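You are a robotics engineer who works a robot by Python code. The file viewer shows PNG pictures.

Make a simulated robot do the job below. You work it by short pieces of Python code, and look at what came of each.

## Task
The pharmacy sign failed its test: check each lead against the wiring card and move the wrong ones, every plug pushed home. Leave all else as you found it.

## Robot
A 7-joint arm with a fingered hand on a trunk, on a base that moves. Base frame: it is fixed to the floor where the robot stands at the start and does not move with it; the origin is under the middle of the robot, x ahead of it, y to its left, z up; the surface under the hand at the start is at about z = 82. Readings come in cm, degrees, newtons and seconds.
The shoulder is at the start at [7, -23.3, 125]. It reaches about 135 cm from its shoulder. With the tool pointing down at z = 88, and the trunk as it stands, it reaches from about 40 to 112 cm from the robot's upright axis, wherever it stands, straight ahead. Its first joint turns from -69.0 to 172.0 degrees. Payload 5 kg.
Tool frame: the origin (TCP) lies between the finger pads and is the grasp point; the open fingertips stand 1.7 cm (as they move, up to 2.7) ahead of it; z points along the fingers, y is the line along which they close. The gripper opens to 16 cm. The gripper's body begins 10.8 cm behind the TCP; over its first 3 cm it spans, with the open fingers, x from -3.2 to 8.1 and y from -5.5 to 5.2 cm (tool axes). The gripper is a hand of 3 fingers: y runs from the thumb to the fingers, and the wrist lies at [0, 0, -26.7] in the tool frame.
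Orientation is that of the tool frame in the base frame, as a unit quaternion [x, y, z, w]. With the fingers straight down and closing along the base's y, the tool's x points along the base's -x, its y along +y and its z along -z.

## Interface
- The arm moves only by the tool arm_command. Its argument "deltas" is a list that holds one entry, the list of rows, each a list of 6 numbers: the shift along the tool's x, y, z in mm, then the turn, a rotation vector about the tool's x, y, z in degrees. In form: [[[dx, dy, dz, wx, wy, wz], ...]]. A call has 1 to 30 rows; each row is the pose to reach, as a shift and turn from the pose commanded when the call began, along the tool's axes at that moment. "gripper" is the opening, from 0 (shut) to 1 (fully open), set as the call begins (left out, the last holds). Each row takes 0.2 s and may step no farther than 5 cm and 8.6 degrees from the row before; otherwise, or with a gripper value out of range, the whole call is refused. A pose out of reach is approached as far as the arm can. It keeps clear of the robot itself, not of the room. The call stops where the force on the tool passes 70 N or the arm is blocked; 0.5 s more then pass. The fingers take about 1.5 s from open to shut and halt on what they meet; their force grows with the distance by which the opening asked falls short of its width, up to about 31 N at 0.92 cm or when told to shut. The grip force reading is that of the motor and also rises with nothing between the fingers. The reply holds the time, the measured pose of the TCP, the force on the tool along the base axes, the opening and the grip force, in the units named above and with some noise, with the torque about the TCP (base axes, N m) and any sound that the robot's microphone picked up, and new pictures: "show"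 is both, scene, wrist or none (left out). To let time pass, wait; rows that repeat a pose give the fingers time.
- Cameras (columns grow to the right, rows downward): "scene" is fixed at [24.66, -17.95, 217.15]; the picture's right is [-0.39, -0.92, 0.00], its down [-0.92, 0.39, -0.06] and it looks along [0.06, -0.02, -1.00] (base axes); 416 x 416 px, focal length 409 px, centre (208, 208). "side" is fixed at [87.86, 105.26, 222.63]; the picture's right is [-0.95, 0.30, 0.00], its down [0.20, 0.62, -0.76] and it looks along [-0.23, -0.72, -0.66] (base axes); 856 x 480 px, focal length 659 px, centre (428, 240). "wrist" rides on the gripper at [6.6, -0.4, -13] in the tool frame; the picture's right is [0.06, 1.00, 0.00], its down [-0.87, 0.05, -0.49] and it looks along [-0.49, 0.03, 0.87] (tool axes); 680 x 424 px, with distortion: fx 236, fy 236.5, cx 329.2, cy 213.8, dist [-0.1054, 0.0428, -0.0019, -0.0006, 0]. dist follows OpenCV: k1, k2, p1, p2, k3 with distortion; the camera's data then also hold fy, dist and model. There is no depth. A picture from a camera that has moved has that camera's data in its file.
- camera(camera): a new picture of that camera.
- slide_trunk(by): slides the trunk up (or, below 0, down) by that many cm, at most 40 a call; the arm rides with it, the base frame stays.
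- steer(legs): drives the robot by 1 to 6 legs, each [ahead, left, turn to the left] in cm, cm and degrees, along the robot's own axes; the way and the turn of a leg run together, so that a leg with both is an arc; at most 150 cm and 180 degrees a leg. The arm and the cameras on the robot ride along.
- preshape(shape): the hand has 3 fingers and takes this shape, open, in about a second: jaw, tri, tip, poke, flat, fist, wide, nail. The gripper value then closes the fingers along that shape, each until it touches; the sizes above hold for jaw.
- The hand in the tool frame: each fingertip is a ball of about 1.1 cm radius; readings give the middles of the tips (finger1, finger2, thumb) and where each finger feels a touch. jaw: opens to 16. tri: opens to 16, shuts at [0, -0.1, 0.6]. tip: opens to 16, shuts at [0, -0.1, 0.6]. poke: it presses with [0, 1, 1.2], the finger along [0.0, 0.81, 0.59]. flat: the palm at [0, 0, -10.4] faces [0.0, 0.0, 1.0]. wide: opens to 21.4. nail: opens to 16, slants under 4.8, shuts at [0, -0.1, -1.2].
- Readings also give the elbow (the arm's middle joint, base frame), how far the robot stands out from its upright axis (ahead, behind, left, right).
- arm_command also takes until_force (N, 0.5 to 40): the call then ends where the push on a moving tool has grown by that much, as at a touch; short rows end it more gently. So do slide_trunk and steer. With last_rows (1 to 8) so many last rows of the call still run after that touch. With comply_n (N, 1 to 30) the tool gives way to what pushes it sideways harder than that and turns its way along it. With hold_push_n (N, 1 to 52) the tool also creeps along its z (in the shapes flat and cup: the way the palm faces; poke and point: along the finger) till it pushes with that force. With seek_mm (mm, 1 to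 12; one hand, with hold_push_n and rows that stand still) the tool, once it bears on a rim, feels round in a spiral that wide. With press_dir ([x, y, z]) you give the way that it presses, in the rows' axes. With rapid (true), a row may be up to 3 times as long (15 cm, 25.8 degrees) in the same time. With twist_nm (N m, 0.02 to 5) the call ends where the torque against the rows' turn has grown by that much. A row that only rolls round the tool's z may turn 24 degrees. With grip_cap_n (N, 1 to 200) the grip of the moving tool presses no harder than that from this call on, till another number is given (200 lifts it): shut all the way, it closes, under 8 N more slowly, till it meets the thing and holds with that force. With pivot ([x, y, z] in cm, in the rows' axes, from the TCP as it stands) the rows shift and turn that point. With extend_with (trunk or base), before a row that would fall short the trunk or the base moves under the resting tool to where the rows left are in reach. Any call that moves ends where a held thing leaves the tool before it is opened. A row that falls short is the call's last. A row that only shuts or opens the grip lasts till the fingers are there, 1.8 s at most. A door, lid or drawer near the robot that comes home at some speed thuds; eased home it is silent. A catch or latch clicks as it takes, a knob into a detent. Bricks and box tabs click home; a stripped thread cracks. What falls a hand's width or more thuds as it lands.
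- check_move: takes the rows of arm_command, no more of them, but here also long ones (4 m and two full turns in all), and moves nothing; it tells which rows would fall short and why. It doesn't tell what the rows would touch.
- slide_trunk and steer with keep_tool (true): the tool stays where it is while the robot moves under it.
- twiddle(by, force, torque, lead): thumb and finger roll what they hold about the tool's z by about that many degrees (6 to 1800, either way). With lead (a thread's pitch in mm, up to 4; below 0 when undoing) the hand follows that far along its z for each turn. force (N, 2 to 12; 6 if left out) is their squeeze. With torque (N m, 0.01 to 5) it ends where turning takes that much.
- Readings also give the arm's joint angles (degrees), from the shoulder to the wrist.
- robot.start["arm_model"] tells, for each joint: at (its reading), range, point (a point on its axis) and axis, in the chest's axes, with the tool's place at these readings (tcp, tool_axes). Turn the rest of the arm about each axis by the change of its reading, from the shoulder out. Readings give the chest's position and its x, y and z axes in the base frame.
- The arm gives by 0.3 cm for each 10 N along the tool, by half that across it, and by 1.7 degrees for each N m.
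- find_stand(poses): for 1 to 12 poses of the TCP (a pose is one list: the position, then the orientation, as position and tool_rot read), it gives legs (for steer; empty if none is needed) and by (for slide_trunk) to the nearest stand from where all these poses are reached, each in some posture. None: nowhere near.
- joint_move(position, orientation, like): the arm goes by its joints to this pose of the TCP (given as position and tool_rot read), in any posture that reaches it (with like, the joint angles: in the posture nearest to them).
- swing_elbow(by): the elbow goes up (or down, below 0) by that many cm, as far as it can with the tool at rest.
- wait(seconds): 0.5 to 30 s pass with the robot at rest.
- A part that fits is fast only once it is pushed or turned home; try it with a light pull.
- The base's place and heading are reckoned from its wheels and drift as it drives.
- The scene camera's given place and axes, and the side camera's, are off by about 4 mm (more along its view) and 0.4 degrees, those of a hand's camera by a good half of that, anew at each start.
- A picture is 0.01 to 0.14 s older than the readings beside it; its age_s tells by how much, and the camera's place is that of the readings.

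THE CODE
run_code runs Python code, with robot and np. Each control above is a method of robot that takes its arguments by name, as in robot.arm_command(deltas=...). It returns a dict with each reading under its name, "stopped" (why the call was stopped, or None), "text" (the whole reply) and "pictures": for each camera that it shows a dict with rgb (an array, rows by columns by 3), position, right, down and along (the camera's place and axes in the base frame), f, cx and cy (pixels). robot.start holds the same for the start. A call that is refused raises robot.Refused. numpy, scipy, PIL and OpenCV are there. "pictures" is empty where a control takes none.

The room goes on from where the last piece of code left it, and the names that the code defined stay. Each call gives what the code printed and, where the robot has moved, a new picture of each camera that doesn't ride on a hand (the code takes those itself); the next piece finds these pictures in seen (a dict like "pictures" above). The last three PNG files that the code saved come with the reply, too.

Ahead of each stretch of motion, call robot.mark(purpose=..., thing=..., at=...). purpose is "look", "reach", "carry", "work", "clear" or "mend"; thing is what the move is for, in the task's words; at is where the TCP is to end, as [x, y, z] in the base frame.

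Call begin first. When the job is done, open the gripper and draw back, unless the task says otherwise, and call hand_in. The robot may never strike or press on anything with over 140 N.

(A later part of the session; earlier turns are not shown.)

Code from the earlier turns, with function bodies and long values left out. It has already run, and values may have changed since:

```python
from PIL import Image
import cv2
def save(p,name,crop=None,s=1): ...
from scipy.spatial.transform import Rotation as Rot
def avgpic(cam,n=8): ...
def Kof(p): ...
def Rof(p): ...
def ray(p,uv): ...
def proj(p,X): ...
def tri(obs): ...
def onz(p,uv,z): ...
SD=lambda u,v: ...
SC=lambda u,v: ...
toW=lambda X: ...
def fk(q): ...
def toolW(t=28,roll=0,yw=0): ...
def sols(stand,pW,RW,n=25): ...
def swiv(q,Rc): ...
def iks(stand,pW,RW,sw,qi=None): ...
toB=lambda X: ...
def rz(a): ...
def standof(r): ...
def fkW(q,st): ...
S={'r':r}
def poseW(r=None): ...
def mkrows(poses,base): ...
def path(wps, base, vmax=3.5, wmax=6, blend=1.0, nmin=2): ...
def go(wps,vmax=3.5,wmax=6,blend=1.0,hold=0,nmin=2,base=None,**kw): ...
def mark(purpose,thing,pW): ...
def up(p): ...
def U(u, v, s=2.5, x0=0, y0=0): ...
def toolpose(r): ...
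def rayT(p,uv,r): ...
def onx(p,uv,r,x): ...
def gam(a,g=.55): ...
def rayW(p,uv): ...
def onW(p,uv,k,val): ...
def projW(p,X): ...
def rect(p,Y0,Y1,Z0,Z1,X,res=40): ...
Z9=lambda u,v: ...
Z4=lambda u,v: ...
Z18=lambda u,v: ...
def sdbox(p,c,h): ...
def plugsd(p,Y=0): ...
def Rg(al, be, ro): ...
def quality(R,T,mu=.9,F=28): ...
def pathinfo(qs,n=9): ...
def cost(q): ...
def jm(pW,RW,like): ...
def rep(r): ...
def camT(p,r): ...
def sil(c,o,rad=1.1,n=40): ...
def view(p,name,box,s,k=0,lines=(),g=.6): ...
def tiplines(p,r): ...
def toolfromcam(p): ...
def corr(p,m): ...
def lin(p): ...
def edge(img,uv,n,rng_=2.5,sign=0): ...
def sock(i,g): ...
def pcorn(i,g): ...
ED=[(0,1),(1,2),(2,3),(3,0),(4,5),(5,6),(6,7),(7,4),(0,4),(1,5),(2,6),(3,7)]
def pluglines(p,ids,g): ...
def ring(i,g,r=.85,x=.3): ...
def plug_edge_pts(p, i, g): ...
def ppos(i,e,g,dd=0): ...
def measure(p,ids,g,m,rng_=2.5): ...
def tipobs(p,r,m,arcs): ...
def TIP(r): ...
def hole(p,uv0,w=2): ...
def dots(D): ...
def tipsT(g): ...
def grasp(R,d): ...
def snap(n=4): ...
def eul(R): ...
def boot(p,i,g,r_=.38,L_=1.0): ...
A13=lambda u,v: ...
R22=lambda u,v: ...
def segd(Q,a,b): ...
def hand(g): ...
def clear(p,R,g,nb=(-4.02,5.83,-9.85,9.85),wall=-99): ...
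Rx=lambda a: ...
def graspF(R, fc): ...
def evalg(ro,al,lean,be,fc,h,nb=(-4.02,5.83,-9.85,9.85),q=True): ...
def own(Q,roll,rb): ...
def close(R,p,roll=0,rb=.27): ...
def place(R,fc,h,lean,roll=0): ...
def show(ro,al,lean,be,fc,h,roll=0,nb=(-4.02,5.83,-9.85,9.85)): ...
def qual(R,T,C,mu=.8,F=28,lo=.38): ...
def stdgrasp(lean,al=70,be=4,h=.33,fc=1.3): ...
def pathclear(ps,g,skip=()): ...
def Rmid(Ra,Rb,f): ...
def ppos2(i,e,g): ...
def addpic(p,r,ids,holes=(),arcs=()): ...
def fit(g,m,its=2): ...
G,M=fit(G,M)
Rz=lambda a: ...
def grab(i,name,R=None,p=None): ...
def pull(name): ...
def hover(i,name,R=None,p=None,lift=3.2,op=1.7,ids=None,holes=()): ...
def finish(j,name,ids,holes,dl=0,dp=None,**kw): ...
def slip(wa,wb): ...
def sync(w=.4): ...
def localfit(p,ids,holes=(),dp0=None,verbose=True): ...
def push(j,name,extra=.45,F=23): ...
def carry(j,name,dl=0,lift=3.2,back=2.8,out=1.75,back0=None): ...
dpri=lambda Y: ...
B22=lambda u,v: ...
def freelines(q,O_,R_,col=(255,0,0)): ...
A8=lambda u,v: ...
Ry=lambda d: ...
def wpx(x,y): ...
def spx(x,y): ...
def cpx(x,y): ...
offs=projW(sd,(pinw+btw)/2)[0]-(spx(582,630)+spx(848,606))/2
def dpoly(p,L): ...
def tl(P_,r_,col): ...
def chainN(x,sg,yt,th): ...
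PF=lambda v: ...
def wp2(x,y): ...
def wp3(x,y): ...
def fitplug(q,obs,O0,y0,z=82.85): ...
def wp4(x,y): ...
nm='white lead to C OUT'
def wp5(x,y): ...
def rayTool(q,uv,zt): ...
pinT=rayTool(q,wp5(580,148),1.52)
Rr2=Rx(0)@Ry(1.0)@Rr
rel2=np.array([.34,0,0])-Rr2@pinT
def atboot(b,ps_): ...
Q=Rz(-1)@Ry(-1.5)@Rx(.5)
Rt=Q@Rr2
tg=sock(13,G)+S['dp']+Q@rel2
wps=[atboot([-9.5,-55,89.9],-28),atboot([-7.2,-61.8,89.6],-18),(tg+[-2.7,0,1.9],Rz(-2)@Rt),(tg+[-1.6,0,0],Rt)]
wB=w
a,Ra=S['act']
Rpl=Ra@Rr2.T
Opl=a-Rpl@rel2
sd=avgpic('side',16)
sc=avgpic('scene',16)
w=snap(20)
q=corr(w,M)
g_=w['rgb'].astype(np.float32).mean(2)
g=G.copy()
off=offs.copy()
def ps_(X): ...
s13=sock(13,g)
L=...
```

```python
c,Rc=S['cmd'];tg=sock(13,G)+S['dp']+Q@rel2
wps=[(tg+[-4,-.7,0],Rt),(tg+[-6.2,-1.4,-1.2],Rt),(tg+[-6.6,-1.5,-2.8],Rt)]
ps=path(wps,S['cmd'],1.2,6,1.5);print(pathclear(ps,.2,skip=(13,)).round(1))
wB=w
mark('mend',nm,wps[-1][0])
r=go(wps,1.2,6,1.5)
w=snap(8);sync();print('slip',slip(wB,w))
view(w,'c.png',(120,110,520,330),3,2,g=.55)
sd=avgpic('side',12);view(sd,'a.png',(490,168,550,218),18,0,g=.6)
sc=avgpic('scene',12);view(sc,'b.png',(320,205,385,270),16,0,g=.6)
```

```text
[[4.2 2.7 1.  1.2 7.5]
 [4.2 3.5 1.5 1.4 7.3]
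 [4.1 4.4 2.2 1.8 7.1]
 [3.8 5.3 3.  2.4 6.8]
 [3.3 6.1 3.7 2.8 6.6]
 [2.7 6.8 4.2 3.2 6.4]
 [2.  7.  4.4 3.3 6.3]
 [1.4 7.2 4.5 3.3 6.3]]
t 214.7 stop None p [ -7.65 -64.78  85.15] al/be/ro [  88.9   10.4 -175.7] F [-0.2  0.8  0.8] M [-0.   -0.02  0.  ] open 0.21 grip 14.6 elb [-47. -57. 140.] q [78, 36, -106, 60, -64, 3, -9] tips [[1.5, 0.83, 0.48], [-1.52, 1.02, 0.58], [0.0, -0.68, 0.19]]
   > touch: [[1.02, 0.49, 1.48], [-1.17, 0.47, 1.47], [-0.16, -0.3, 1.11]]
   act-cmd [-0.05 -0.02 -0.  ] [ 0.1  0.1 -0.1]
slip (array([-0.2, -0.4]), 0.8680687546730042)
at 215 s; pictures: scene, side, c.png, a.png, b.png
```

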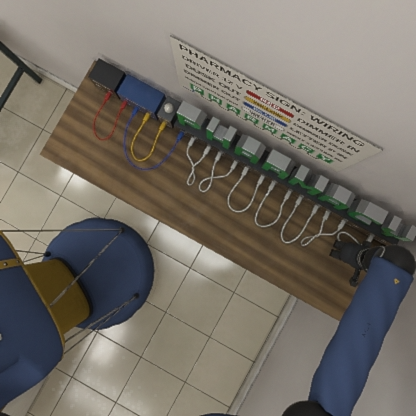

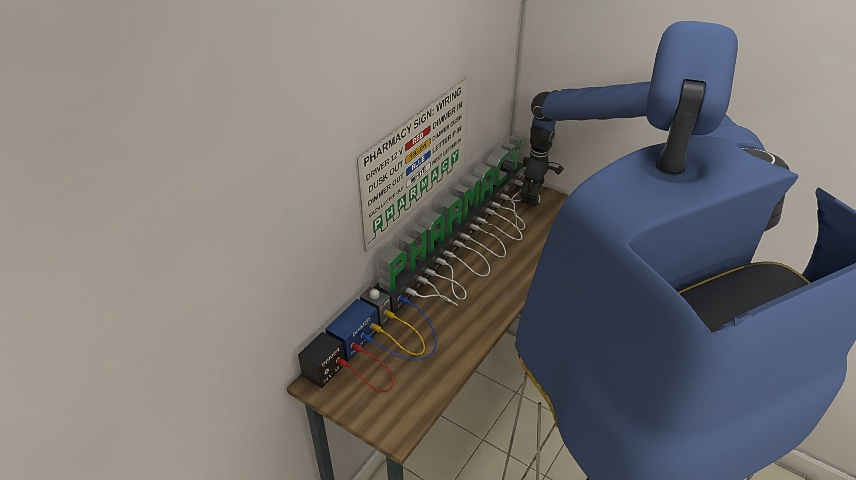

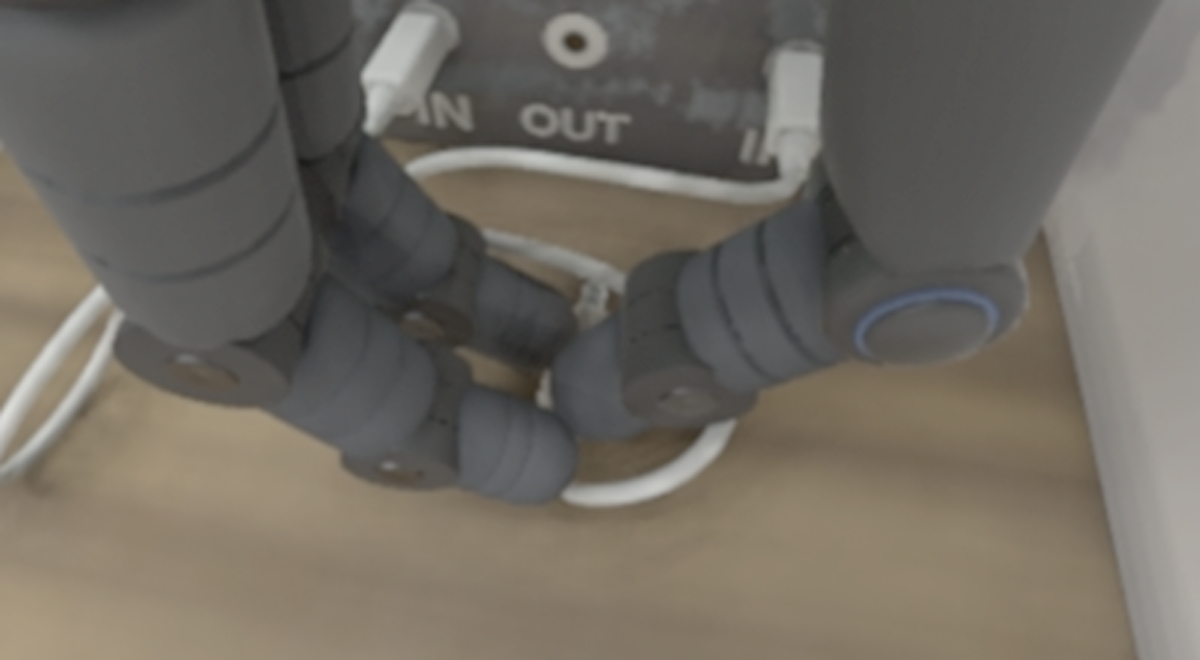

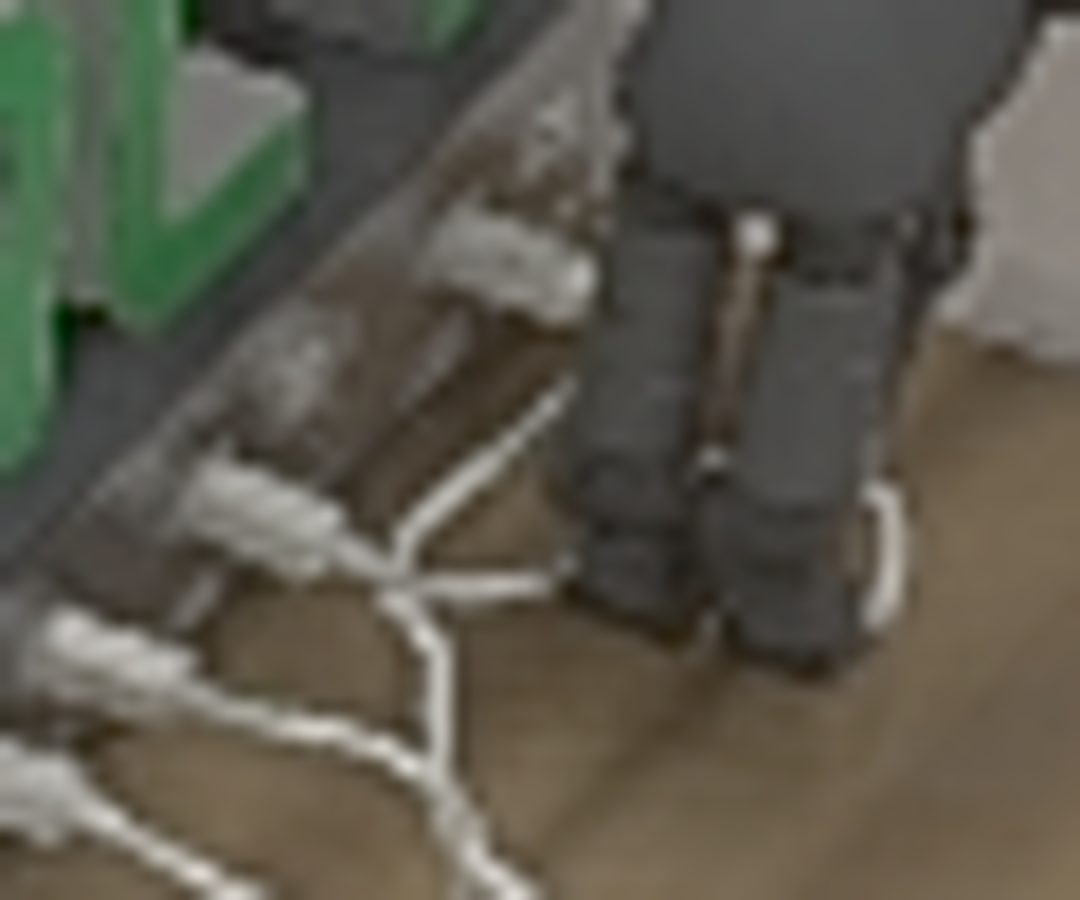

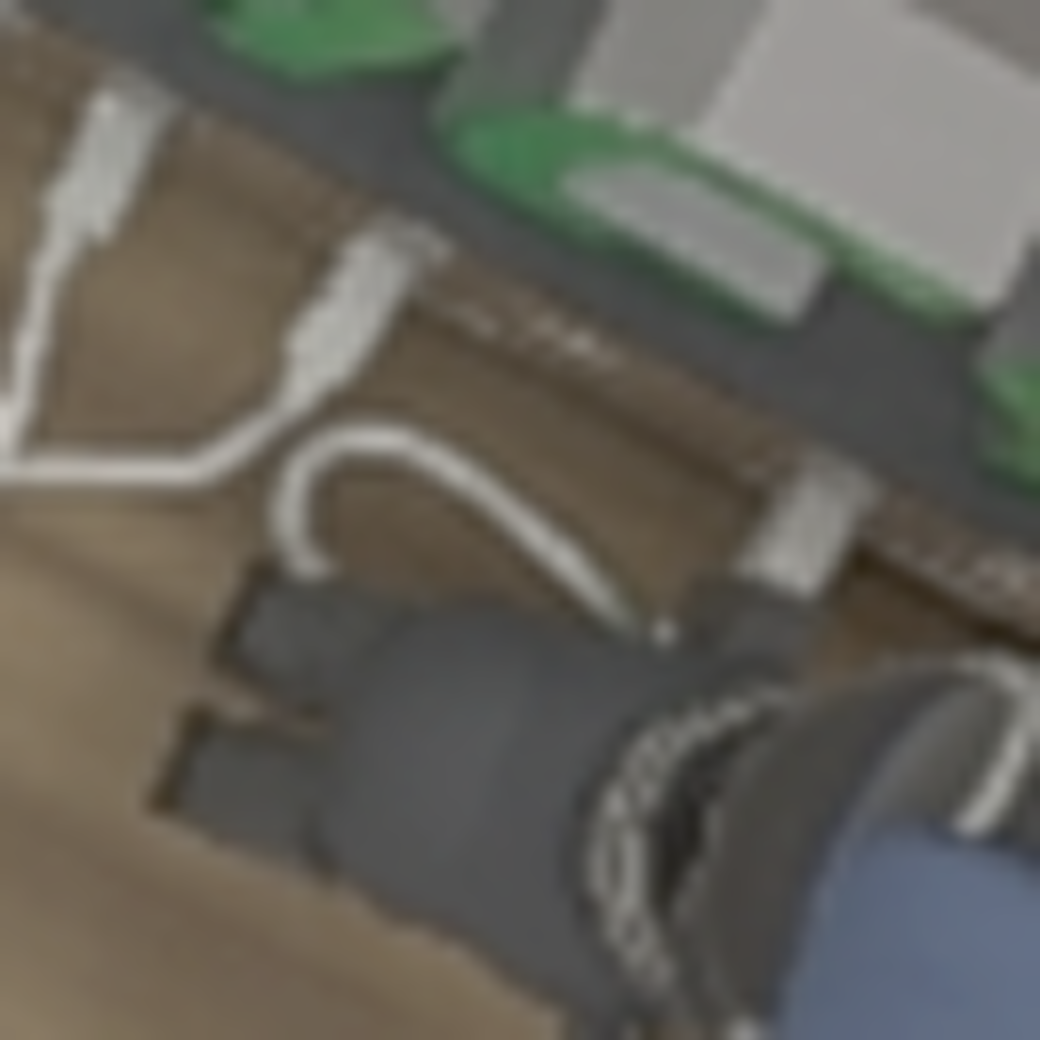

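```python
w=snap(14);q=corr(w,M)
S['dp']=localfit(w,[12,14],[13]);g=G.copy();g[:3]+=S['dp'];s13=sock(13,g)
view(w,'c.png',(250,150,400,310),6,2,g=.55)
def wpx(x,y): return np.array([520-(x+.5)/3-.5,330-(y+.5)/3-.5])
def spx(x,y): return np.array([490+(x+.5)/18-.5,168+(y+.5)/18-.5])
def cpx(x,y): return np.array([320+(x+.5)/16-.5,205+(y+.5)/16-.5])
c12=sock(12,g)+[-1.7,0,0]
offs=projW(sd,c12)[0]-spx(265,517);offc=projW(sc,c12)[0]-cpx(352,305);print(offs,offc)
Ls1=np.array([spx(*p) for p in [(640,330),(570,390),(490,460),(410,530),(395,570)]])+offs
Ls2=np.array([spx(*p) for p in [(395,580),(430,588),(550,582),(700,570)]])+offs
Lc1=np.array([cpx(*p) for p in [(700,660),(620,620),(520,525),(420,450),(370,438),(320,455),(292,495)]])+offc
Lc2=np.array([cpx(*p) for p in [(292,495),(290,535),(315,570),(400,680)]])+offc
for pts,Ls,Lc in (([(740,192),(650,180),(560,163),(490,156),(440,163),(412,175)],Ls1,Lc1),([(487,240),(540,253),(580,265),(620,280)],Ls2,Lc2)):
  for p in pts:
    zs=np.arange(82.2,88,.05);X=np.array([onW(q,wpx(*p),2,z) for z in zs])
    e1=np.array([dpoly(u,Ls) for u in projW(sd,X)]);e2=np.array([dpoly(u,Lc) for u in projW(sc,X)])
    print(p,'side',(X[e1.argmin()]-s13).round(1),'scene',(X[e2.argmin()]-s13).round(1))
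a,Ra=S['act'];Rpl=Ra@Rr2.T;Opl=a-Rpl@rel2;print('plug origin',(Opl-s13).round(2))
view(w,'a.png',(290,160,370,260),10,2,freelines(q,Opl,Rpl@Rx(38)),g=.6)
view(w,'b.png',(290,160,370,260),10,2,g=.6)
```

```text
dp [-0.19  0.04  0.06] prior [-0.13  0.    0.1 ] n 13 cost 14.7
[-2.08469681  0.46488242] [1.16090368 3.75696448]
(740, 192) side [-4.2 -4.6 -0.8] scene [-4.6 -4.6 -0.4]
(650, 180) side [-3.8 -2.5 -1.2] scene [-4.2 -2.5 -0.8]
(560, 163) side [-3.7 -0.2 -1. ] scene [-3.6 -0.2 -1.1]
(490, 156) side [-3.5  1.6 -1.2] scene [-3.5  1.6 -1.2]
(440, 163) side [-4.   2.8 -1.2] scene [-4.2  2.7 -0.9]
(412, 175) side [-4.6  3.3 -1.1] scene [-5.1  3.1 -0.6]
(487, 240) side [-6.   1.1 -1.5] scene [-7.6  0.6  0.5]
(540, 253) side [-5.4  0.  -2.5] scene [-7.6 -0.5  0.3]
(580, 265) side [-5.  -1.  -3.3] scene [-7.1 -1.3 -0.5]
(620, 280) side [-4.8 -2.  -4. ] scene [-6.8 -2.1 -1.3]
plug origin [-6.55 -1.5  -2.73]
at 215 s; pictures: c.png, a.png, b.png
```

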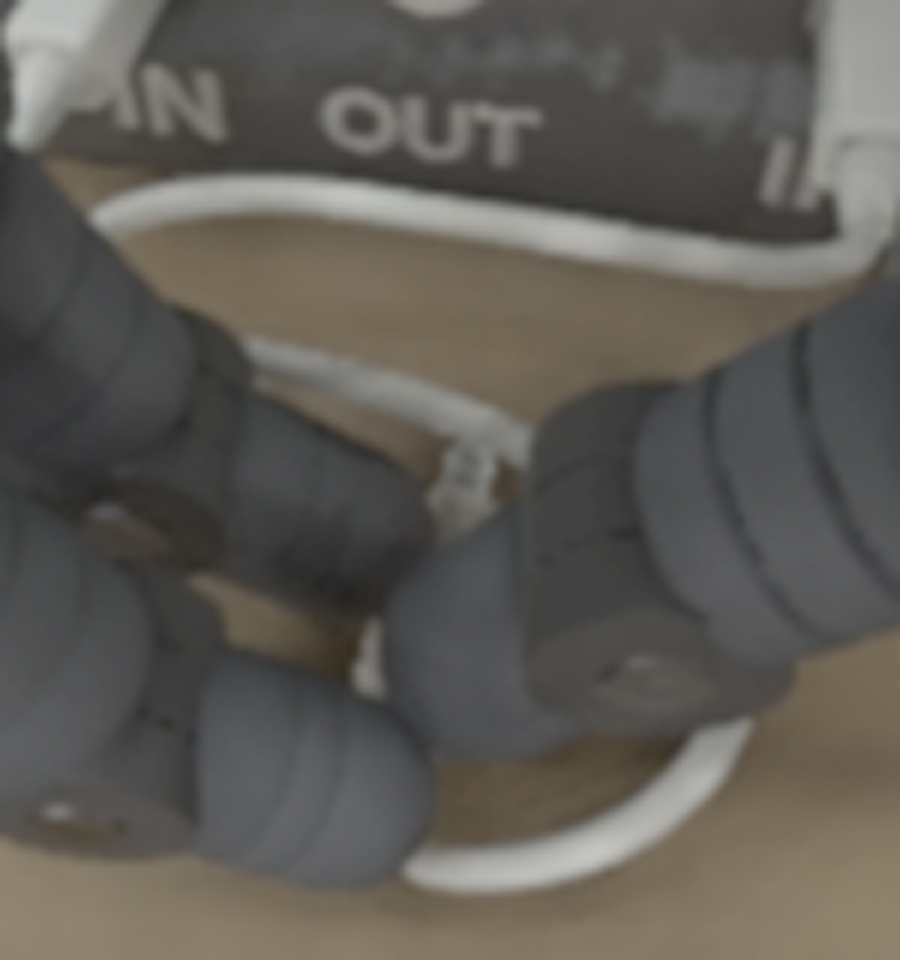

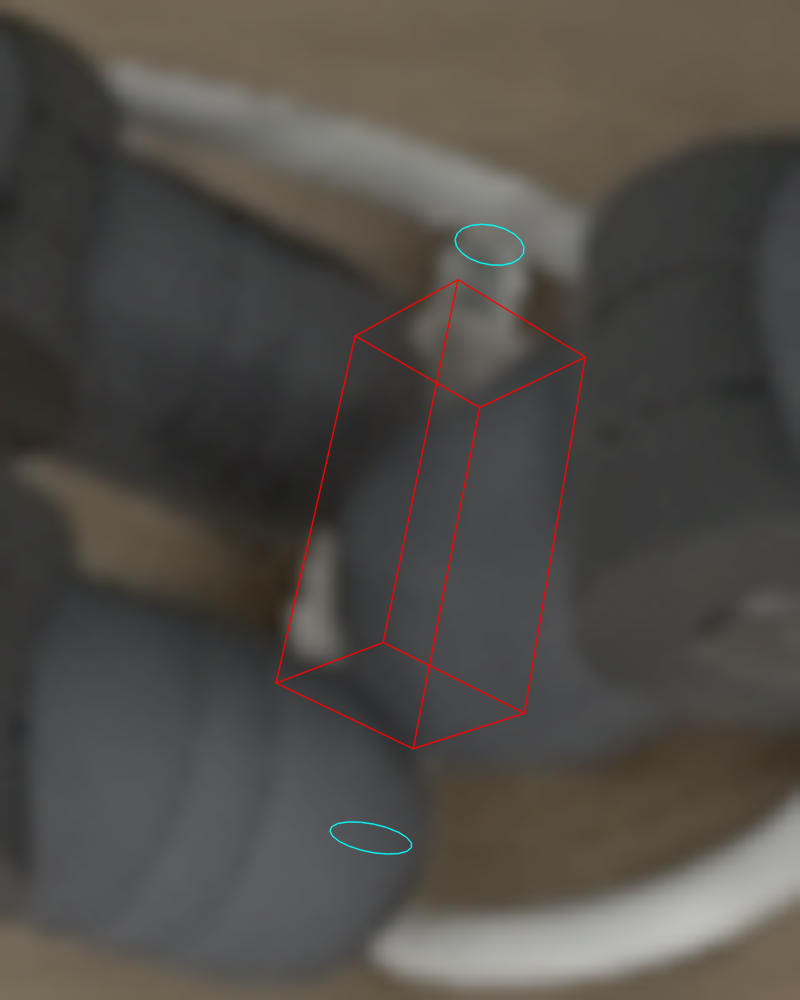

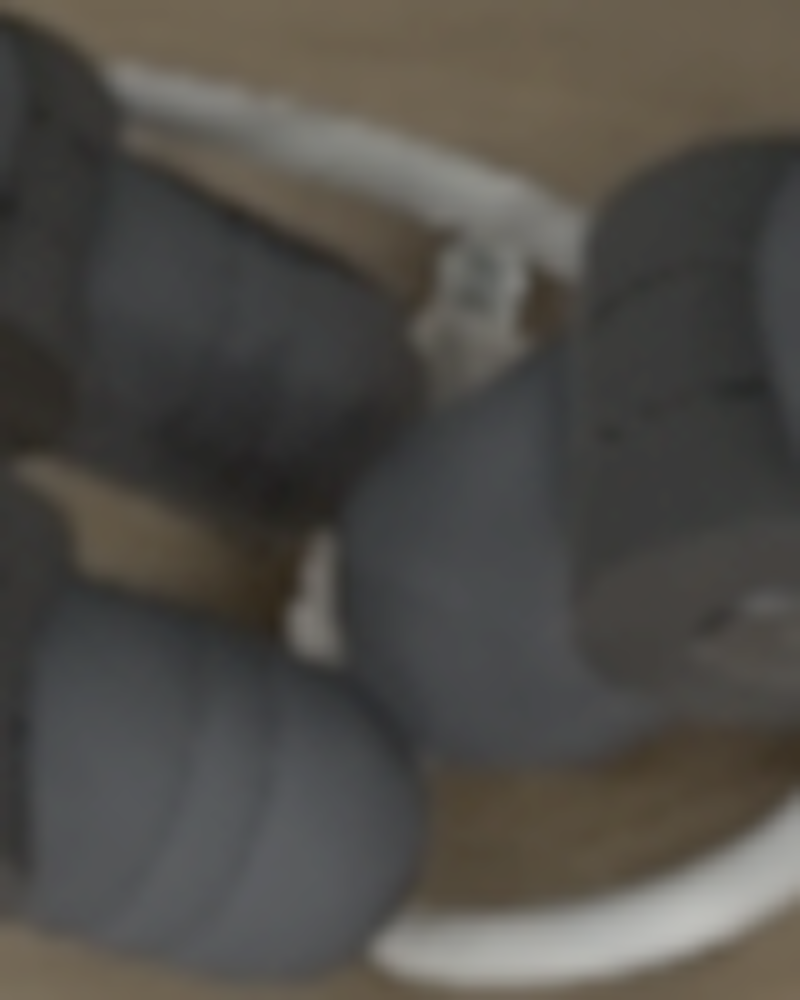

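```python
w=snap(30);q=corr(w,M)
g_=w['rgb'].astype(np.float32).mean(2)
def fw(x,y0,y1):
    p=g_[y0:y1,x-1:x+2].mean(1);k=p.argmax();pk=np.sort(p)[-2:].mean();lo=p[:2].mean();hi=p[-2:].mean()
    xs=np.arange(0,len(p)-1,.02);v=np.interp(xs,np.arange(len(p)),p)
    l=xs[(xs<k)&(v<(pk+lo)/2)].max();r_=xs[(xs>k)&(v<(pk+hi)/2)].min();return y0+(l+r_)/2,r_-l,p.round().astype(int).tolist()
for x,y0,y1 in ((353,243,259),(348,242,258),(343,241,257),(338,239,255),(333,237,253),(328,235,251)): print('front',x,*fw(x,y0,y1))
for x,y0,y1 in ((322,157,174),(315,157,174)): print('rear',x,*fw(x,y0,y1))
for x,y0,y1 in ((345,269,286),(325,267,284),(305,262,279)):
    y,wd,_=fw(x,y0,y1);X=onW(q,np.array([x,y]),2,s13[2]-1.1);print('s14 strand',x,y,wd,'depth',(toB(X)-q['position'])@q['along'])
sd=avgpic('side',20);L=[]
def ps_(X): return projW(sd,X)-offs
for i in (12,14):
    uv=ps_(pcorn(i,g));L+=[(uv[list(e)],(255,0,0)) for e in ED]
for uv,col in (((357,251.0),(255,255,0)),((345,248),(255,0,255)),((333,244),(0,255,255)),((383,272),(0,128,255))):
    X=np.array([onW(q,np.array(uv),2,s13[2]+dz) for dz in (-3,-2,-1,0)])
    print(uv,(X-s13).round(1).tolist(),((toB(X)-q['position'])@q['along']).round(1))
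    L.append((ps_(X),col));L+=[(ps_(x_),col) for x_ in X]
a,Ra=S['act'];L.append((ps_(a+Ra@pinT),(0,255,0)))
view(sd,'a.png',(498,178,538,208),30,0,L,g=.6)
```

```text
front 353 250.29 3.8600000000000003 [28, 38, 42, 40, 40, 51, 65, 78, 81, 69, 56, 52, 53, 54, 53, 53]
front 348 249.37 3.46 [47, 49, 48, 46, 47, 56, 69, 81, 82, 68, 55, 51, 52, 53, 53, 53]
front 343 247.5 5.16 [49, 49, 53, 57, 61, 65, 68, 72, 73, 63, 54, 52, 53, 53, 53, 52]
front 338 245.37 5.459999999999999 [42, 42, 45, 54, 66, 76, 81, 82, 77, 67, 58, 54, 53, 53, 52, 50]
front 333 244.29 5.779999999999999 [38, 38, 39, 47, 58, 68, 77, 84, 89, 85, 72, 59, 55, 54, 54, 53]
front 328 242.23 6.38 [27, 29, 34, 45, 57, 66, 74, 82, 88, 86, 76, 61, 54, 53, 52, 53]
rear 322 164.17 6.1000000000000005 [49, 48, 47, 56, 85, 116, 131, 129, 119, 107, 86, 58, 37, 32, 32, 31, 30]
rear 315 164.52 6.200000000000001 [52, 50, 50, 55, 81, 117, 141, 143, 136, 124, 106, 77, 50, 38, 35, 35, 35]
s14 strand 345 276.76 5.16 depth 17.493817102209697
s14 strand 325 273.68 5.319999999999999 depth 17.32237325435731
s14 strand 305 270.41 5.94 depth 17.149637425555554
(357, 251.0) [[-4.7, 1.6, -3.0], [-5.5, 1.3, -2.0], [-6.2, 1.0, -1.0], [-7.0, 0.7, 0.0]] [18.7 17.4 16.1 14.8]
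(345, 248) [[-4.8, 0.6, -3.0], [-5.6, 0.4, -2.0], [-6.4, 0.2, -1.0], [-7.2, -0.1, 0.0]] [18.5 17.2 16.  14.7]
(333, 244) [[-5.1, -0.4, -3.0], [-5.8, -0.6, -2.0], [-6.6, -0.7, -1.0], [-7.4, -0.9, 0.0]] [18.3 17.  15.8 14.5]
(383, 272) [[-2.7, 4.3, -3.0], [-3.7, 3.8, -2.0], [-4.6, 3.4, -1.0], [-5.5, 2.9, 0.0]] [19.9 18.5 17.1 15.8]
at 215 s; pictures: a.png
```

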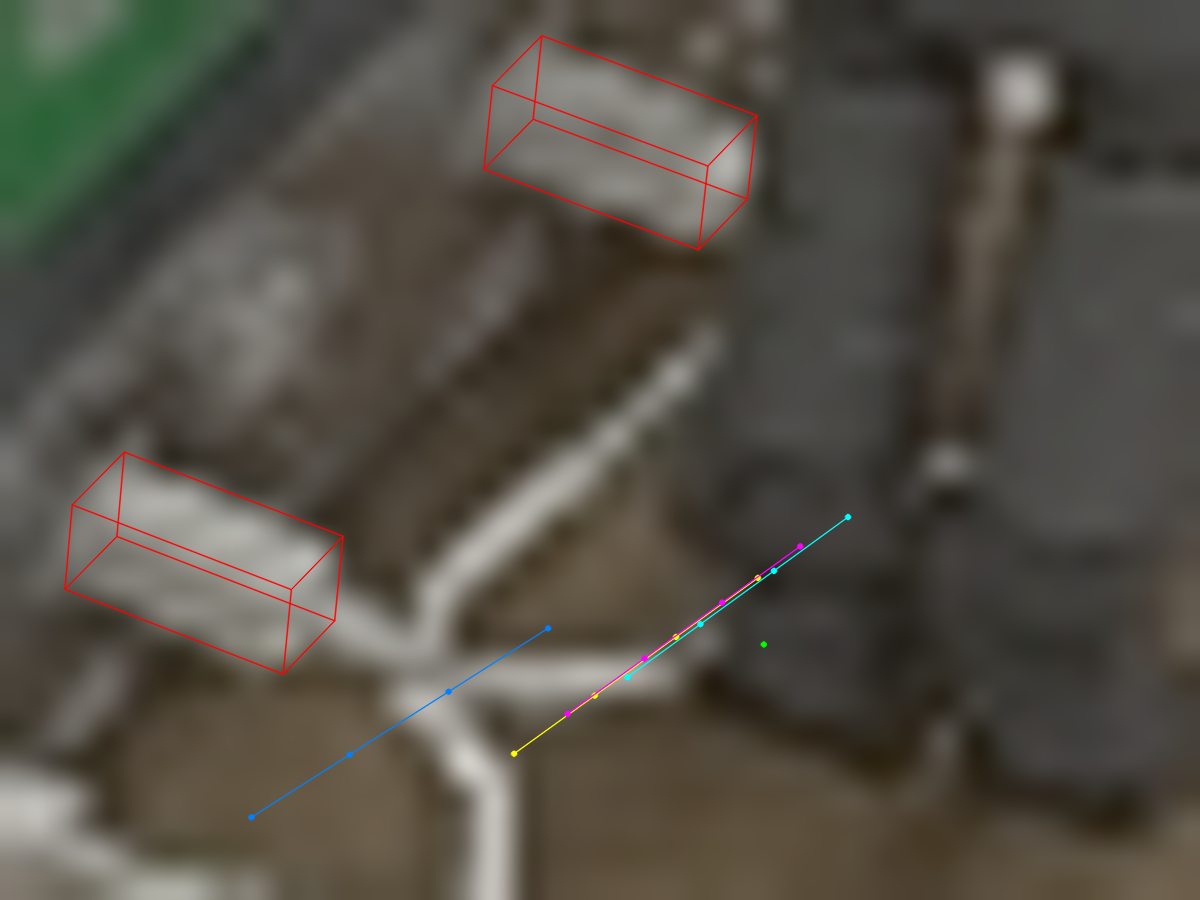

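```python
import time as _t
def skew(v):
    z=np.zeros(v.shape[:-1]);return np.stack([np.stack([z,-v[...,2],v[...,1]],-1),np.stack([v[...,2],z,-v[...,0]],-1),np.stack([-v[...,1],v[...,0],z],-1)],-2)
g=G.copy();g[:3]+=S['dp'];s13=sock(13,g);s12=sock(12,g);s14=sock(14,g);ZT=82.05
class Rod:
    def __init__(s,N=20,L=26.,Lg=8.,kt=.7,ty=9.,kink=(55,33),hard=0.):
        s.N=N;s.l=L/N;s.w=1/Lg**3;s.k=np.array([kt,1,1])/s.l;s.ty=ty*s.l;s.hard=hard
        s.r0=np.zeros((N+1,3))
        for i,a in enumerate(kink): s.r0[i,2]=s.r0[N-i,2]=-np.radians(a)
        s.rp=s.r0.copy();s.th=s.r0.copy();s.B=s14+[-4.1,0,0];s.R0=Rz(180)
        s.Rj=Rot.from_rotvec(s.th).as_matrix()
    def copy(s):
        import copy;return copy.deepcopy(s)
    def fk(s):
        R=s.R0;X=[s.B];Rs=[]
        for j in range(s.N+1):
            R=R@s.Rj[j];Rs.append(R)
            if j<s.N: X.append(X[-1]+R[:,0]*s.l)
        return np.array(X),np.array(Rs)
    def step(s,b,Rb,obs,its=6,damp=.25,mu=0.):
        N=s.N;X0,_=s.fk()
        for it in range(its):
            X,Rs=s.fk();th=Rot.from_matrix(s.Rj).as_rotvec()
            J=-skew(X[:,None]-X[None])@Rs[None];J*= (np.arange(N+1)[:,None]>np.arange(N+1)[None])[...,None,None]
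            J=J.transpose(0,2,1,3).reshape(N+1,3,-1)
            e=Rot.from_matrix(Rot.from_rotvec(s.rp).as_matrix().transpose(0,2,1)@s.Rj).as_rotvec()
            gr=(e*s.k).ravel()+s.w*s.l*J[:,2].sum(0);H=np.diag(np.tile(s.k,N+1)*(1+damp))
            K=60.;gr=gr+K*J[N].T@(X[N]-b);H=H+K*J[N].T@J[N]
            Jr=Rs.transpose(1,0,2).reshape(3,-1);er=Rot.from_matrix(Rs[N]@Rb.T).as_rotvec();gr+=K*Jr.T@er;H+=K*Jr.T@Jr
            Xm=np.r_[X,(X[1:]+X[:-1])/2];Jm=np.r_[J,(J[1:]+J[:-1])/2];X0m=np.r_[X0,(X0[1:]+X0[:-1])/2];si=np.r_[np.arange(N+1),np.arange(N)+.5]*s.l
            Jf=J.reshape(-1,J.shape[-1]);H+=.01*Jf.T@Jf
            kc=6.
            def con(d,n,Jc):
                nonlocal gr,H
                if len(d): A=np.einsum('ni,nij->nj',n,Jc);gr=gr+kc*A.T@d;H=H+kc*A.T@A
            for d,n in ((Xm[:,2]-ZT-.23,[0,0,1.]),(s13[0]-.23-Xm[:,0],[-1.,0,0])):
                m=d<0;con(d[m],np.tile(n,(m.sum(),1)),Jm[m])
            C,rr,s0,s1=obs;D=Xm[:,None]-C[None];dn=np.linalg.norm(D,axis=2);d=dn-rr-.23
            d[(si[:,None]<s0[None])|(si[:,None]>L_-s1[None])]=1;i,j=np.nonzero(d<0);con(d[i,j],D[i,j]/dn[i,j,None],Jm[i])
            D=Xm[:,None]-Xm[None];dn=np.linalg.norm(D,axis=2);i,j=np.nonzero((dn<.6)&(si[:,None]>si[None]+3));con(dn[i,j]-.6,D[i,j]/dn[i,j,None],Jm[i]-Jm[j])
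            dl=-np.linalg.solve(H,gr);mx=np.abs(Jf@dl).max();dl*=min(1,.25/max(mx,1e-9))
            s.Rj=s.Rj@Rot.from_rotvec(dl.reshape(-1,3)).as_matrix()
            if s.ty<3:
                Rp=Rot.from_rotvec(s.rp);e=(Rp.inv()*Rot.from_matrix(s.Rj)).as_rotvec();ee=e-s.hard*(s.rp-s.r0);n=np.linalg.norm(ee,axis=1,keepdims=True)
                s.rp=(Rp*Rot.from_rotvec(ee*np.clip(1-s.ty/np.maximum(n,1e-9),0,1)/(1+s.hard))).as_rotvec()
        return s.fk()[0]
L_=26.
def plugsph(O_,R_): return np.array([[x,0,0] for x in (.35,0,-.9,-1.5,-2,-2.5,-3.4,-3.9)])@R_.T+O_,np.array([.26,.26,.66,.66,.66,.66,.4,.3])
def obstacles(O_,R_,withhand=True):
    P1,r1=plugsph(s12,np.eye(3));P2,r2=plugsph(s14,np.eye(3));P3,r3=plugsph(O_,R_)
    cb=s12+np.array([[-4.5,0,0],[-5,.1,-.05],[-5.5,.25,-.1],[-6,.5,-.2],[-6.4,1,-.3],[-6.8,1.6,-.4],[-7.2,2.2,-.5]])
    C=[P1,cb,P2,P3];rr=[r1,np.full(len(cb),.25),r2,r3];s0=[np.zeros(15),np.full(8,2.),np.zeros(8)];s1=[np.zeros(23),np.full(8,2.)]
    if withhand:
        Pn,rad=hand(.2);m=(np.arange(len(Pn))%24<16)&(np.arange(len(Pn))<72)&(np.arange(len(Pn))%2==0);C.append((Pn[m]@Rr2.T+rel2)@R_.T+O_);rr.append(rad[m]);s0.append(np.zeros(m.sum()));s1.append(np.full(m.sum(),2.5))
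    return np.concatenate(C),np.concatenate(rr),np.concatenate(s0),np.concatenate(s1)
def run(rod,st,keys,its=4,withhand=True,ds=.35,settle=12):
    # keys: (boot, R)
    out=[]
    for b1,R1 in keys:
        b0,R0=st;b1=np.array(b1,float);n=int(max(np.linalg.norm(b1-b0)/ds,np.degrees(Rot.from_matrix(R0.T@R1).magnitude())/3,1))+1
        for t in np.linspace(0,1,n+1)[1:]:
            b=b0+(b1-b0)*t;R=Rmid(R0,R1,t);X=rod.step(b,R,obstacles(b+R@[4.1,0,0],R,withhand),its)
        st=(b1,R1);out.append(X)
    if settle: out[-1]=rod.step(b,R,obstacles(b+R@[4.1,0,0],R,withhand),settle*3)
    return st,out
def draw(Xs,name,extra=()):
    im=np.full((640,1280,3),255,np.uint8);cols=[(200,0,0),(0,140,0),(0,0,220),(200,120,0),(150,0,150),(0,150,150),(90,90,90),(0,0,0)]
    top=lambda X:np.c_[420-(X[:,1]-s13[1])*20,60-(X[:,0]-s13[0])*20];fr=lambda X:np.c_[1060-(X[:,1]-s13[1])*20,400-(X[:,2]-s13[2])*20]
    for f in (top,fr):
        for s_ in (s12,s13,s14):
            for p,r_ in zip(f(plugsph(s_,np.eye(3))[0]),plugsph(s_,np.eye(3))[1]): cv2.circle(im,tuple(p.astype(int).tolist()),int(r_*20),(190,190,190),1)
        for k,X in enumerate(Xs): cv2.polylines(im,[f(X).astype(np.int32)],False,cols[k%8],2,cv2.LINE_AA)
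        for k,X in extra:
            for p in f(np.array(X)): cv2.circle(im,tuple(p.astype(int).tolist()),5,cols[k%8],1)
    cv2.line(im,(0,60),(640,60),(0,0,0));cv2.line(im,(660,489),(1280,489),(0,0,0));Image.fromarray(im).save(name)
t0=_t.time()
def replay(**kw):
    rod=Rod(**kw);X,Rs=rod.fk();st=(X[-1],Rs[-1]);res=[]
    st,o=run(rod,st,[([-8,-45,90],Rz(0)),([-20,-55,88],Rz(50)),([-22.7,-57.25,82.65],Rz(78.5))],withhand=False);res.append(o[-1])
    st,o=run(rod,st,[([-20,-59,87],Rz(70)),([-10,-63,89],Rz(25)),([-4.3,-63.4,86.5],Rz(0))],withhand=False);res.append(o[-1])
    st,o=run(rod,st,[([-13,-69.1,82.65],Rz(91))],withhand=False);res.append(o[-1])
    st,o=run(rod,st,[([-14,-65,89],Rz(70)),([-15,-56,90],Rz(22)),([-12.5,-49.8,89.6],Rz(-25))]);res.append(o[-1])
    st,o=run(rod,st,[([-9.5,-55,89.9],Rz(-29)),([-7.2,-61.8,89.6],Rz(-19)),([-5,-63.2,88.3],Rz(-3)),([-3.9,-63.3,86.4],Rz(-1))]);res.append(o[-1])
    st,o=run(rod,st,[([-6.3,-64,86.4],Rz(-1)),([-8.5,-64.7,85.2],Rz(-1)),([-8.95,-64.8,83.65],Rz(-1))]);res.append(o[-1])
    return rod,st,res
rod,st,res=replay();print(_t.time()-t0)
D3=s13+np.array([[-4.4,-4.6,-.6],[-4,-2.5,-1],[-3.65,-.2,-1.05],[-3.5,1.6,-1.2],[-4.1,2.8,-1.05],[-4.8,3.3,-1],[-5.75,1.2,-1.65],[-5.7,-.5,-2.2]])
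draw(res,'a.png',[(5,D3)])
```

```text
1.2553279399871826
at 215 s; pictures: a.png
```

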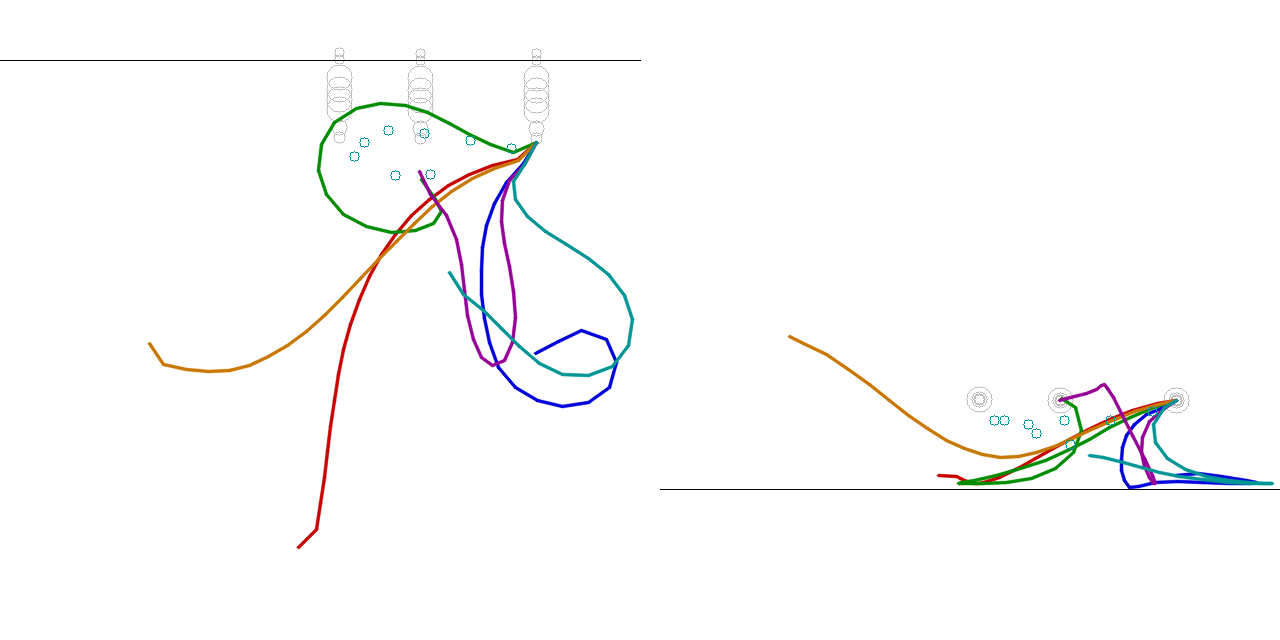

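```python
def cw_(x,y,box,s,z=85.2): return onW(sc,np.array([box[0]+(x+.5)/s-.5,box[1]+(y+.5)/s-.5])+[1.1,3.2],2,z)
D2=np.array([cw_(*p,(315,230),14) for p in [(690,235),(560,190),(440,165),(340,160),(275,185),(245,240),(275,315),(360,370),(490,440)]]);print((D2-s13).round(1))
D1=np.array([[-14.9,-66.4,84.5],[-13.8,-66.2,86.2],[-13,-65.7,86.8],[-11.4,-64,86.7],[-10.3,-62.5,86.3],[-9.1,-60.8,85.4],[-8.3,-60,84.8],[-7.4,-59.6,84.6],[-6.5,-59.6,84.5],[-4.7,-60.8,84.5]])
D4=np.array([cw_(*p,(0,0),1,z) for p,z in (((360,241),85.8),((345,241),84.5),((335,245),83.5),((328,252),82.8),((320,264),82.4))]);print((D4-s13).round(1))
D5=s13+np.array([[-.45,2.6,.6],[-.6,1.9,.5],[-1.05,0,.45],[-.6,3.4,.3]])
D6=np.array([[-4.5,-59.5,86.]])
def dl(P,X,dims=(0,1,2)): return np.array([dpoly(p[list(dims)],X[:,list(dims)]) for p in P])
def replay(**kw):
    rod=Rod(**kw);X,Rs=rod.fk();st=(X[-1],Rs[-1]);res=[];k=dict(its=3,ds=.5,settle=5)
    st,o=run(rod,st,[([-8,-45,90],Rz(0)),([-20,-55,88],Rz(50)),([-22.7,-57.25,82.65],Rz(78.5))],withhand=False,**k);res.append(o[-1])
    st,o=run(rod,st,[([-21,-58.5,87],Rz(72)),([-10,-63,89],Rz(14)),([-4.3,-63.4,86.2],Rz(0))],**k);res.append(o[-1])
    st,o=run(rod,st,[([-14.67,-66.16,82.65],Rz(42.7)@Rx(-90))],withhand=False,**k);res.append(o[-1])
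    st,o=run(rod,st,[([-13.7,-69.1,82.65],Rz(83)@Rx(-30))],withhand=False,**k);res.append(o[-1])
    st,o=run(rod,st,[([-13,-69.1,82.65],Rz(91)),([-14,-65,89],Rz(70)),([-15,-56,90],Rz(22)),([-12.5,-49.8,89.6],Rz(-25))],**k);res.append(o[-1])
    st,o=run(rod,st,[([-9.5,-55,89.9],Rz(-29)),([-7.2,-61.8,89.6],Rz(-19)),([-5,-63.2,88.3],Rz(-3)),([-3.9,-63.3,86.4],Rz(-1))],**k);res.append(o[-1])
    st,o=run(rod,st,[([-6.3,-64,86.4],Rz(-1)),([-8.5,-64.7,85.2],Rz(-1)),([-8.95,-64.8,83.65],Rz(-1))],**k);res.append(o[-1])
    return rod,st,res
def score(res): return np.array([dl(D4,res[0],(0,1)).mean(),dl(D1,res[2]).mean(),dl(D2,res[3],(0,1)).mean(),dl(D6,res[4],(0,1)).mean(),dl(D5,res[5]).mean(),dl(D3,res[6]).mean()])
rs_=np.random.RandomState(0);FIT=[];t0=_t.time()
while _t.time()-t0<45:
    kw=dict(Lg=rs_.uniform(8,20),kt=np.exp(rs_.uniform(-.5,1.5)),ty=np.exp(rs_.uniform(np.log(.02),np.log(.35))),hard=rs_.choice([0,0,.1,.3,1.]),kink=(rs_.uniform(55,80),rs_.uniform(10,30)))
    try: rod,st,res=replay(**kw)
    except Exception as e: continue
    FIT.append((score(res),kw))
FIT.sort(key=lambda f:f[0].sum());print(len(FIT))
for s_,kw in FIT[:8]: print(s_.round(2),{k:np.round(v,2) for k,v in kw.items()})
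rod,st,res=replay(**FIT[0][1]);draw(res,'a.png',[(0,D4),(2,D1),(3,D2),(4,D6),(5,D5),(6,D3)])
```

```text
[[ -4.3  -5.9  -1.2]
 [ -4.8  -2.8  -1.2]
 [ -5.7  -0.1  -1.2]
 [ -6.7   1.9  -1.2]
 [ -7.9   3.   -1.2]
 [ -9.3   3.   -1.2]
 [-10.5   1.6  -1.2]
 [-10.7  -0.7  -1.2]
 [-10.7  -4.1  -1.2]]
[[ -3.5  -3.8  -0.6]
 [ -5.6  -0.   -1.9]
 [ -8.2   1.9  -2.9]
 [-11.2   2.6  -3.6]
 [-15.9   3.   -4. ]]
49
[1.05 1.72 0.79 0.33 1.47 1.06] {'Lg': np.float64(17.97), 'kt': np.float64(2.13), 'ty': np.float64(0.24), 'hard': np.float64(0.1), 'kink': array([59.64, 29.06])}
[0.78 2.19 1.29 0.06 1.22 1.53] {'Lg': np.float64(18.86), 'kt': np.float64(0.65), 'ty': np.float64(0.09), 'hard': np.float64(0.0), 'kink': array([58.1 , 26.96])}
[1.13 1.79 0.74 0.85 1.45 1.14] {'Lg': np.float64(14.44), 'kt': np.float64(3.64), 'ty': np.float64(0.34), 'hard': np.float64(0.0), 'kink': array([66.4 , 28.13])}
[0.94 1.88 0.8  1.14 1.45 1.25] {'Lg': np.float64(10.61), 'kt': np.float64(2.71), 'ty': np.float64(0.16), 'hard': np.float64(0.1), 'kink': array([79.05, 15.84])}
[1.06 1.89 0.87 1.3  1.71 1.27] {'Lg': np.float64(16.25), 'kt': np.float64(0.93), 'ty': np.float64(0.3), 'hard': np.float64(0.1), 'kink': array([77.01, 16.27])}
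[1.08 2.1  1.38 0.44 1.65 1.51] {'Lg': np.float64(14.25), 'kt': np.float64(2.36), 'ty': np.float64(0.16), 'hard': np.float64(0.0), 'kink': array([58.58, 28.89])}
[1.23 2.07 1.03 1.2  1.55 1.25] {'Lg': np.float64(17.99), 'kt': np.float64(2.88), 'ty': np.float64(0.24), 'hard': np.float64(0.1), 'kink': array([66.84, 26.02])}
[1.18 2.05 0.98 1.43 1.7  1.13] {'Lg': np.float64(15.92), 'kt': np.float64(1.08), 'ty': np.float64(0.12), 'hard': np.float64(0.1), 'kink': array([76.96, 12.06])}
at 215 s; pictures: a.png
```

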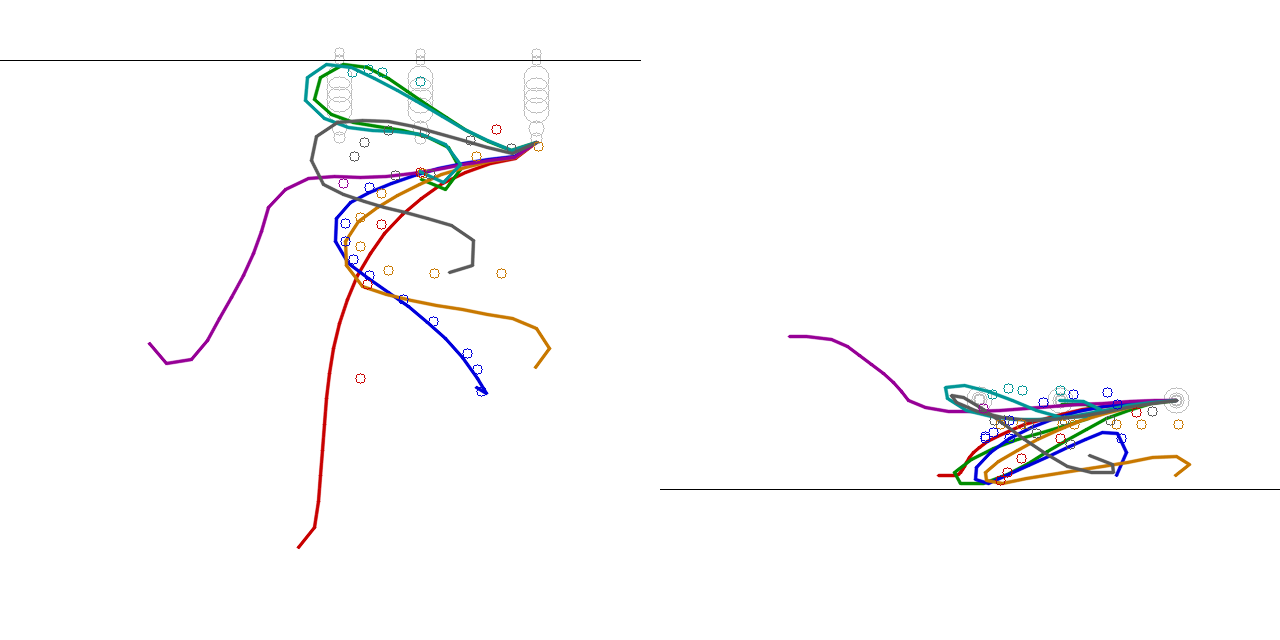

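```python
def replay2(kw):
    global L_
    L_=kw['L'];return replay(**kw)
FIT=[];t0=_t.time()
def samp(): return dict(N=20,L=rs_.uniform(24.2,25.8),Lg=np.exp(rs_.uniform(np.log(12),np.log(30))),kt=np.exp(rs_.uniform(-.3,1.6)),ty=np.exp(rs_.uniform(np.log(.05),np.log(.8))),hard=rs_.choice([0,0,.1,.4]),kink=(rs_.uniform(60,90),rs_.uniform(0,25)))
while _t.time()-t0<100:
    kw=samp()
    try: rod,st,res=replay2(kw)
    except Exception as e: continue
    FIT.append((score(res),kw))
FIT.sort(key=lambda f:f[0].sum());print(len(FIT))
for s_,kw in FIT[:10]: print(s_.round(2),{k:np.round(v,2).tolist() for k,v in kw.items()})
rod,st,res=replay2(FIT[0][1]);draw(res,'a.png',[(0,D4),(2,D1),(3,D2),(4,D6),(5,D5),(6,D3)])
rod,st,res=replay2(FIT[1][1]);draw(res,'b.png',[(0,D4),(2,D1),(3,D2),(4,D6),(5,D5),(6,D3)])
```

```text
110
[0.9  1.06 0.7  0.65 1.34 1.15] {'N': 20, 'L': 25.47, 'Lg': 28.9, 'kt': 1.77, 'ty': 0.26, 'hard': 0.4, 'kink': [76.73, 2.44]}
[1.44 1.24 0.47 0.32 1.5  1.28] {'N': 20, 'L': 24.69, 'Lg': 25.89, 'kt': 1.16, 'ty': 0.2, 'hard': 0.4, 'kink': [66.05, 13.71]}
[0.91 1.83 0.99 0.03 1.62 1.  ] {'N': 20, 'L': 25.54, 'Lg': 19.37, 'kt': 1.96, 'ty': 0.3, 'hard': 0.0, 'kink': [67.56, 5.53]}
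[0.95 1.14 0.87 0.8  1.34 1.31] {'N': 20, 'L': 25.63, 'Lg': 24.54, 'kt': 1.11, 'ty': 0.42, 'hard': 0.0, 'kink': [79.7, 21.55]}
[1.5  1.82 0.56 0.24 1.31 1.1 ] {'N': 20, 'L': 24.62, 'Lg': 18.23, 'kt': 2.71, 'ty': 0.34, 'hard': 0.1, 'kink': [73.0, 20.67]}
[1.25 1.83 0.67 0.31 1.32 1.38] {'N': 20, 'L': 24.91, 'Lg': 14.51, 'kt': 2.62, 'ty': 0.4, 'hard': 0.0, 'kink': [86.68, 5.5]}
[1.38 1.84 0.66 0.23 1.27 1.39] {'N': 20, 'L': 24.81, 'Lg': 19.72, 'kt': 0.93, 'ty': 0.33, 'hard': 0.0, 'kink': [89.05, 22.99]}
[1.31 1.19 0.78 0.6  1.5  1.4 ] {'N': 20, 'L': 24.98, 'Lg': 27.4, 'kt': 2.13, 'ty': 0.5, 'hard': 0.0, 'kink': [67.32, 24.1]}
[1.   1.28 0.85 0.89 1.41 1.48] {'N': 20, 'L': 25.45, 'Lg': 24.88, 'kt': 1.43, 'ty': 0.42, 'hard': 0.0, 'kink': [86.36, 24.94]}
[0.94 1.92 0.81 0.76 1.52 1.21] {'N': 20, 'L': 25.58, 'Lg': 12.55, 'kt': 1.2, 'ty': 0.17, 'hard': 0.1, 'kink': [75.37, 12.77]}
at 215 s; pictures: a.png, b.png
```

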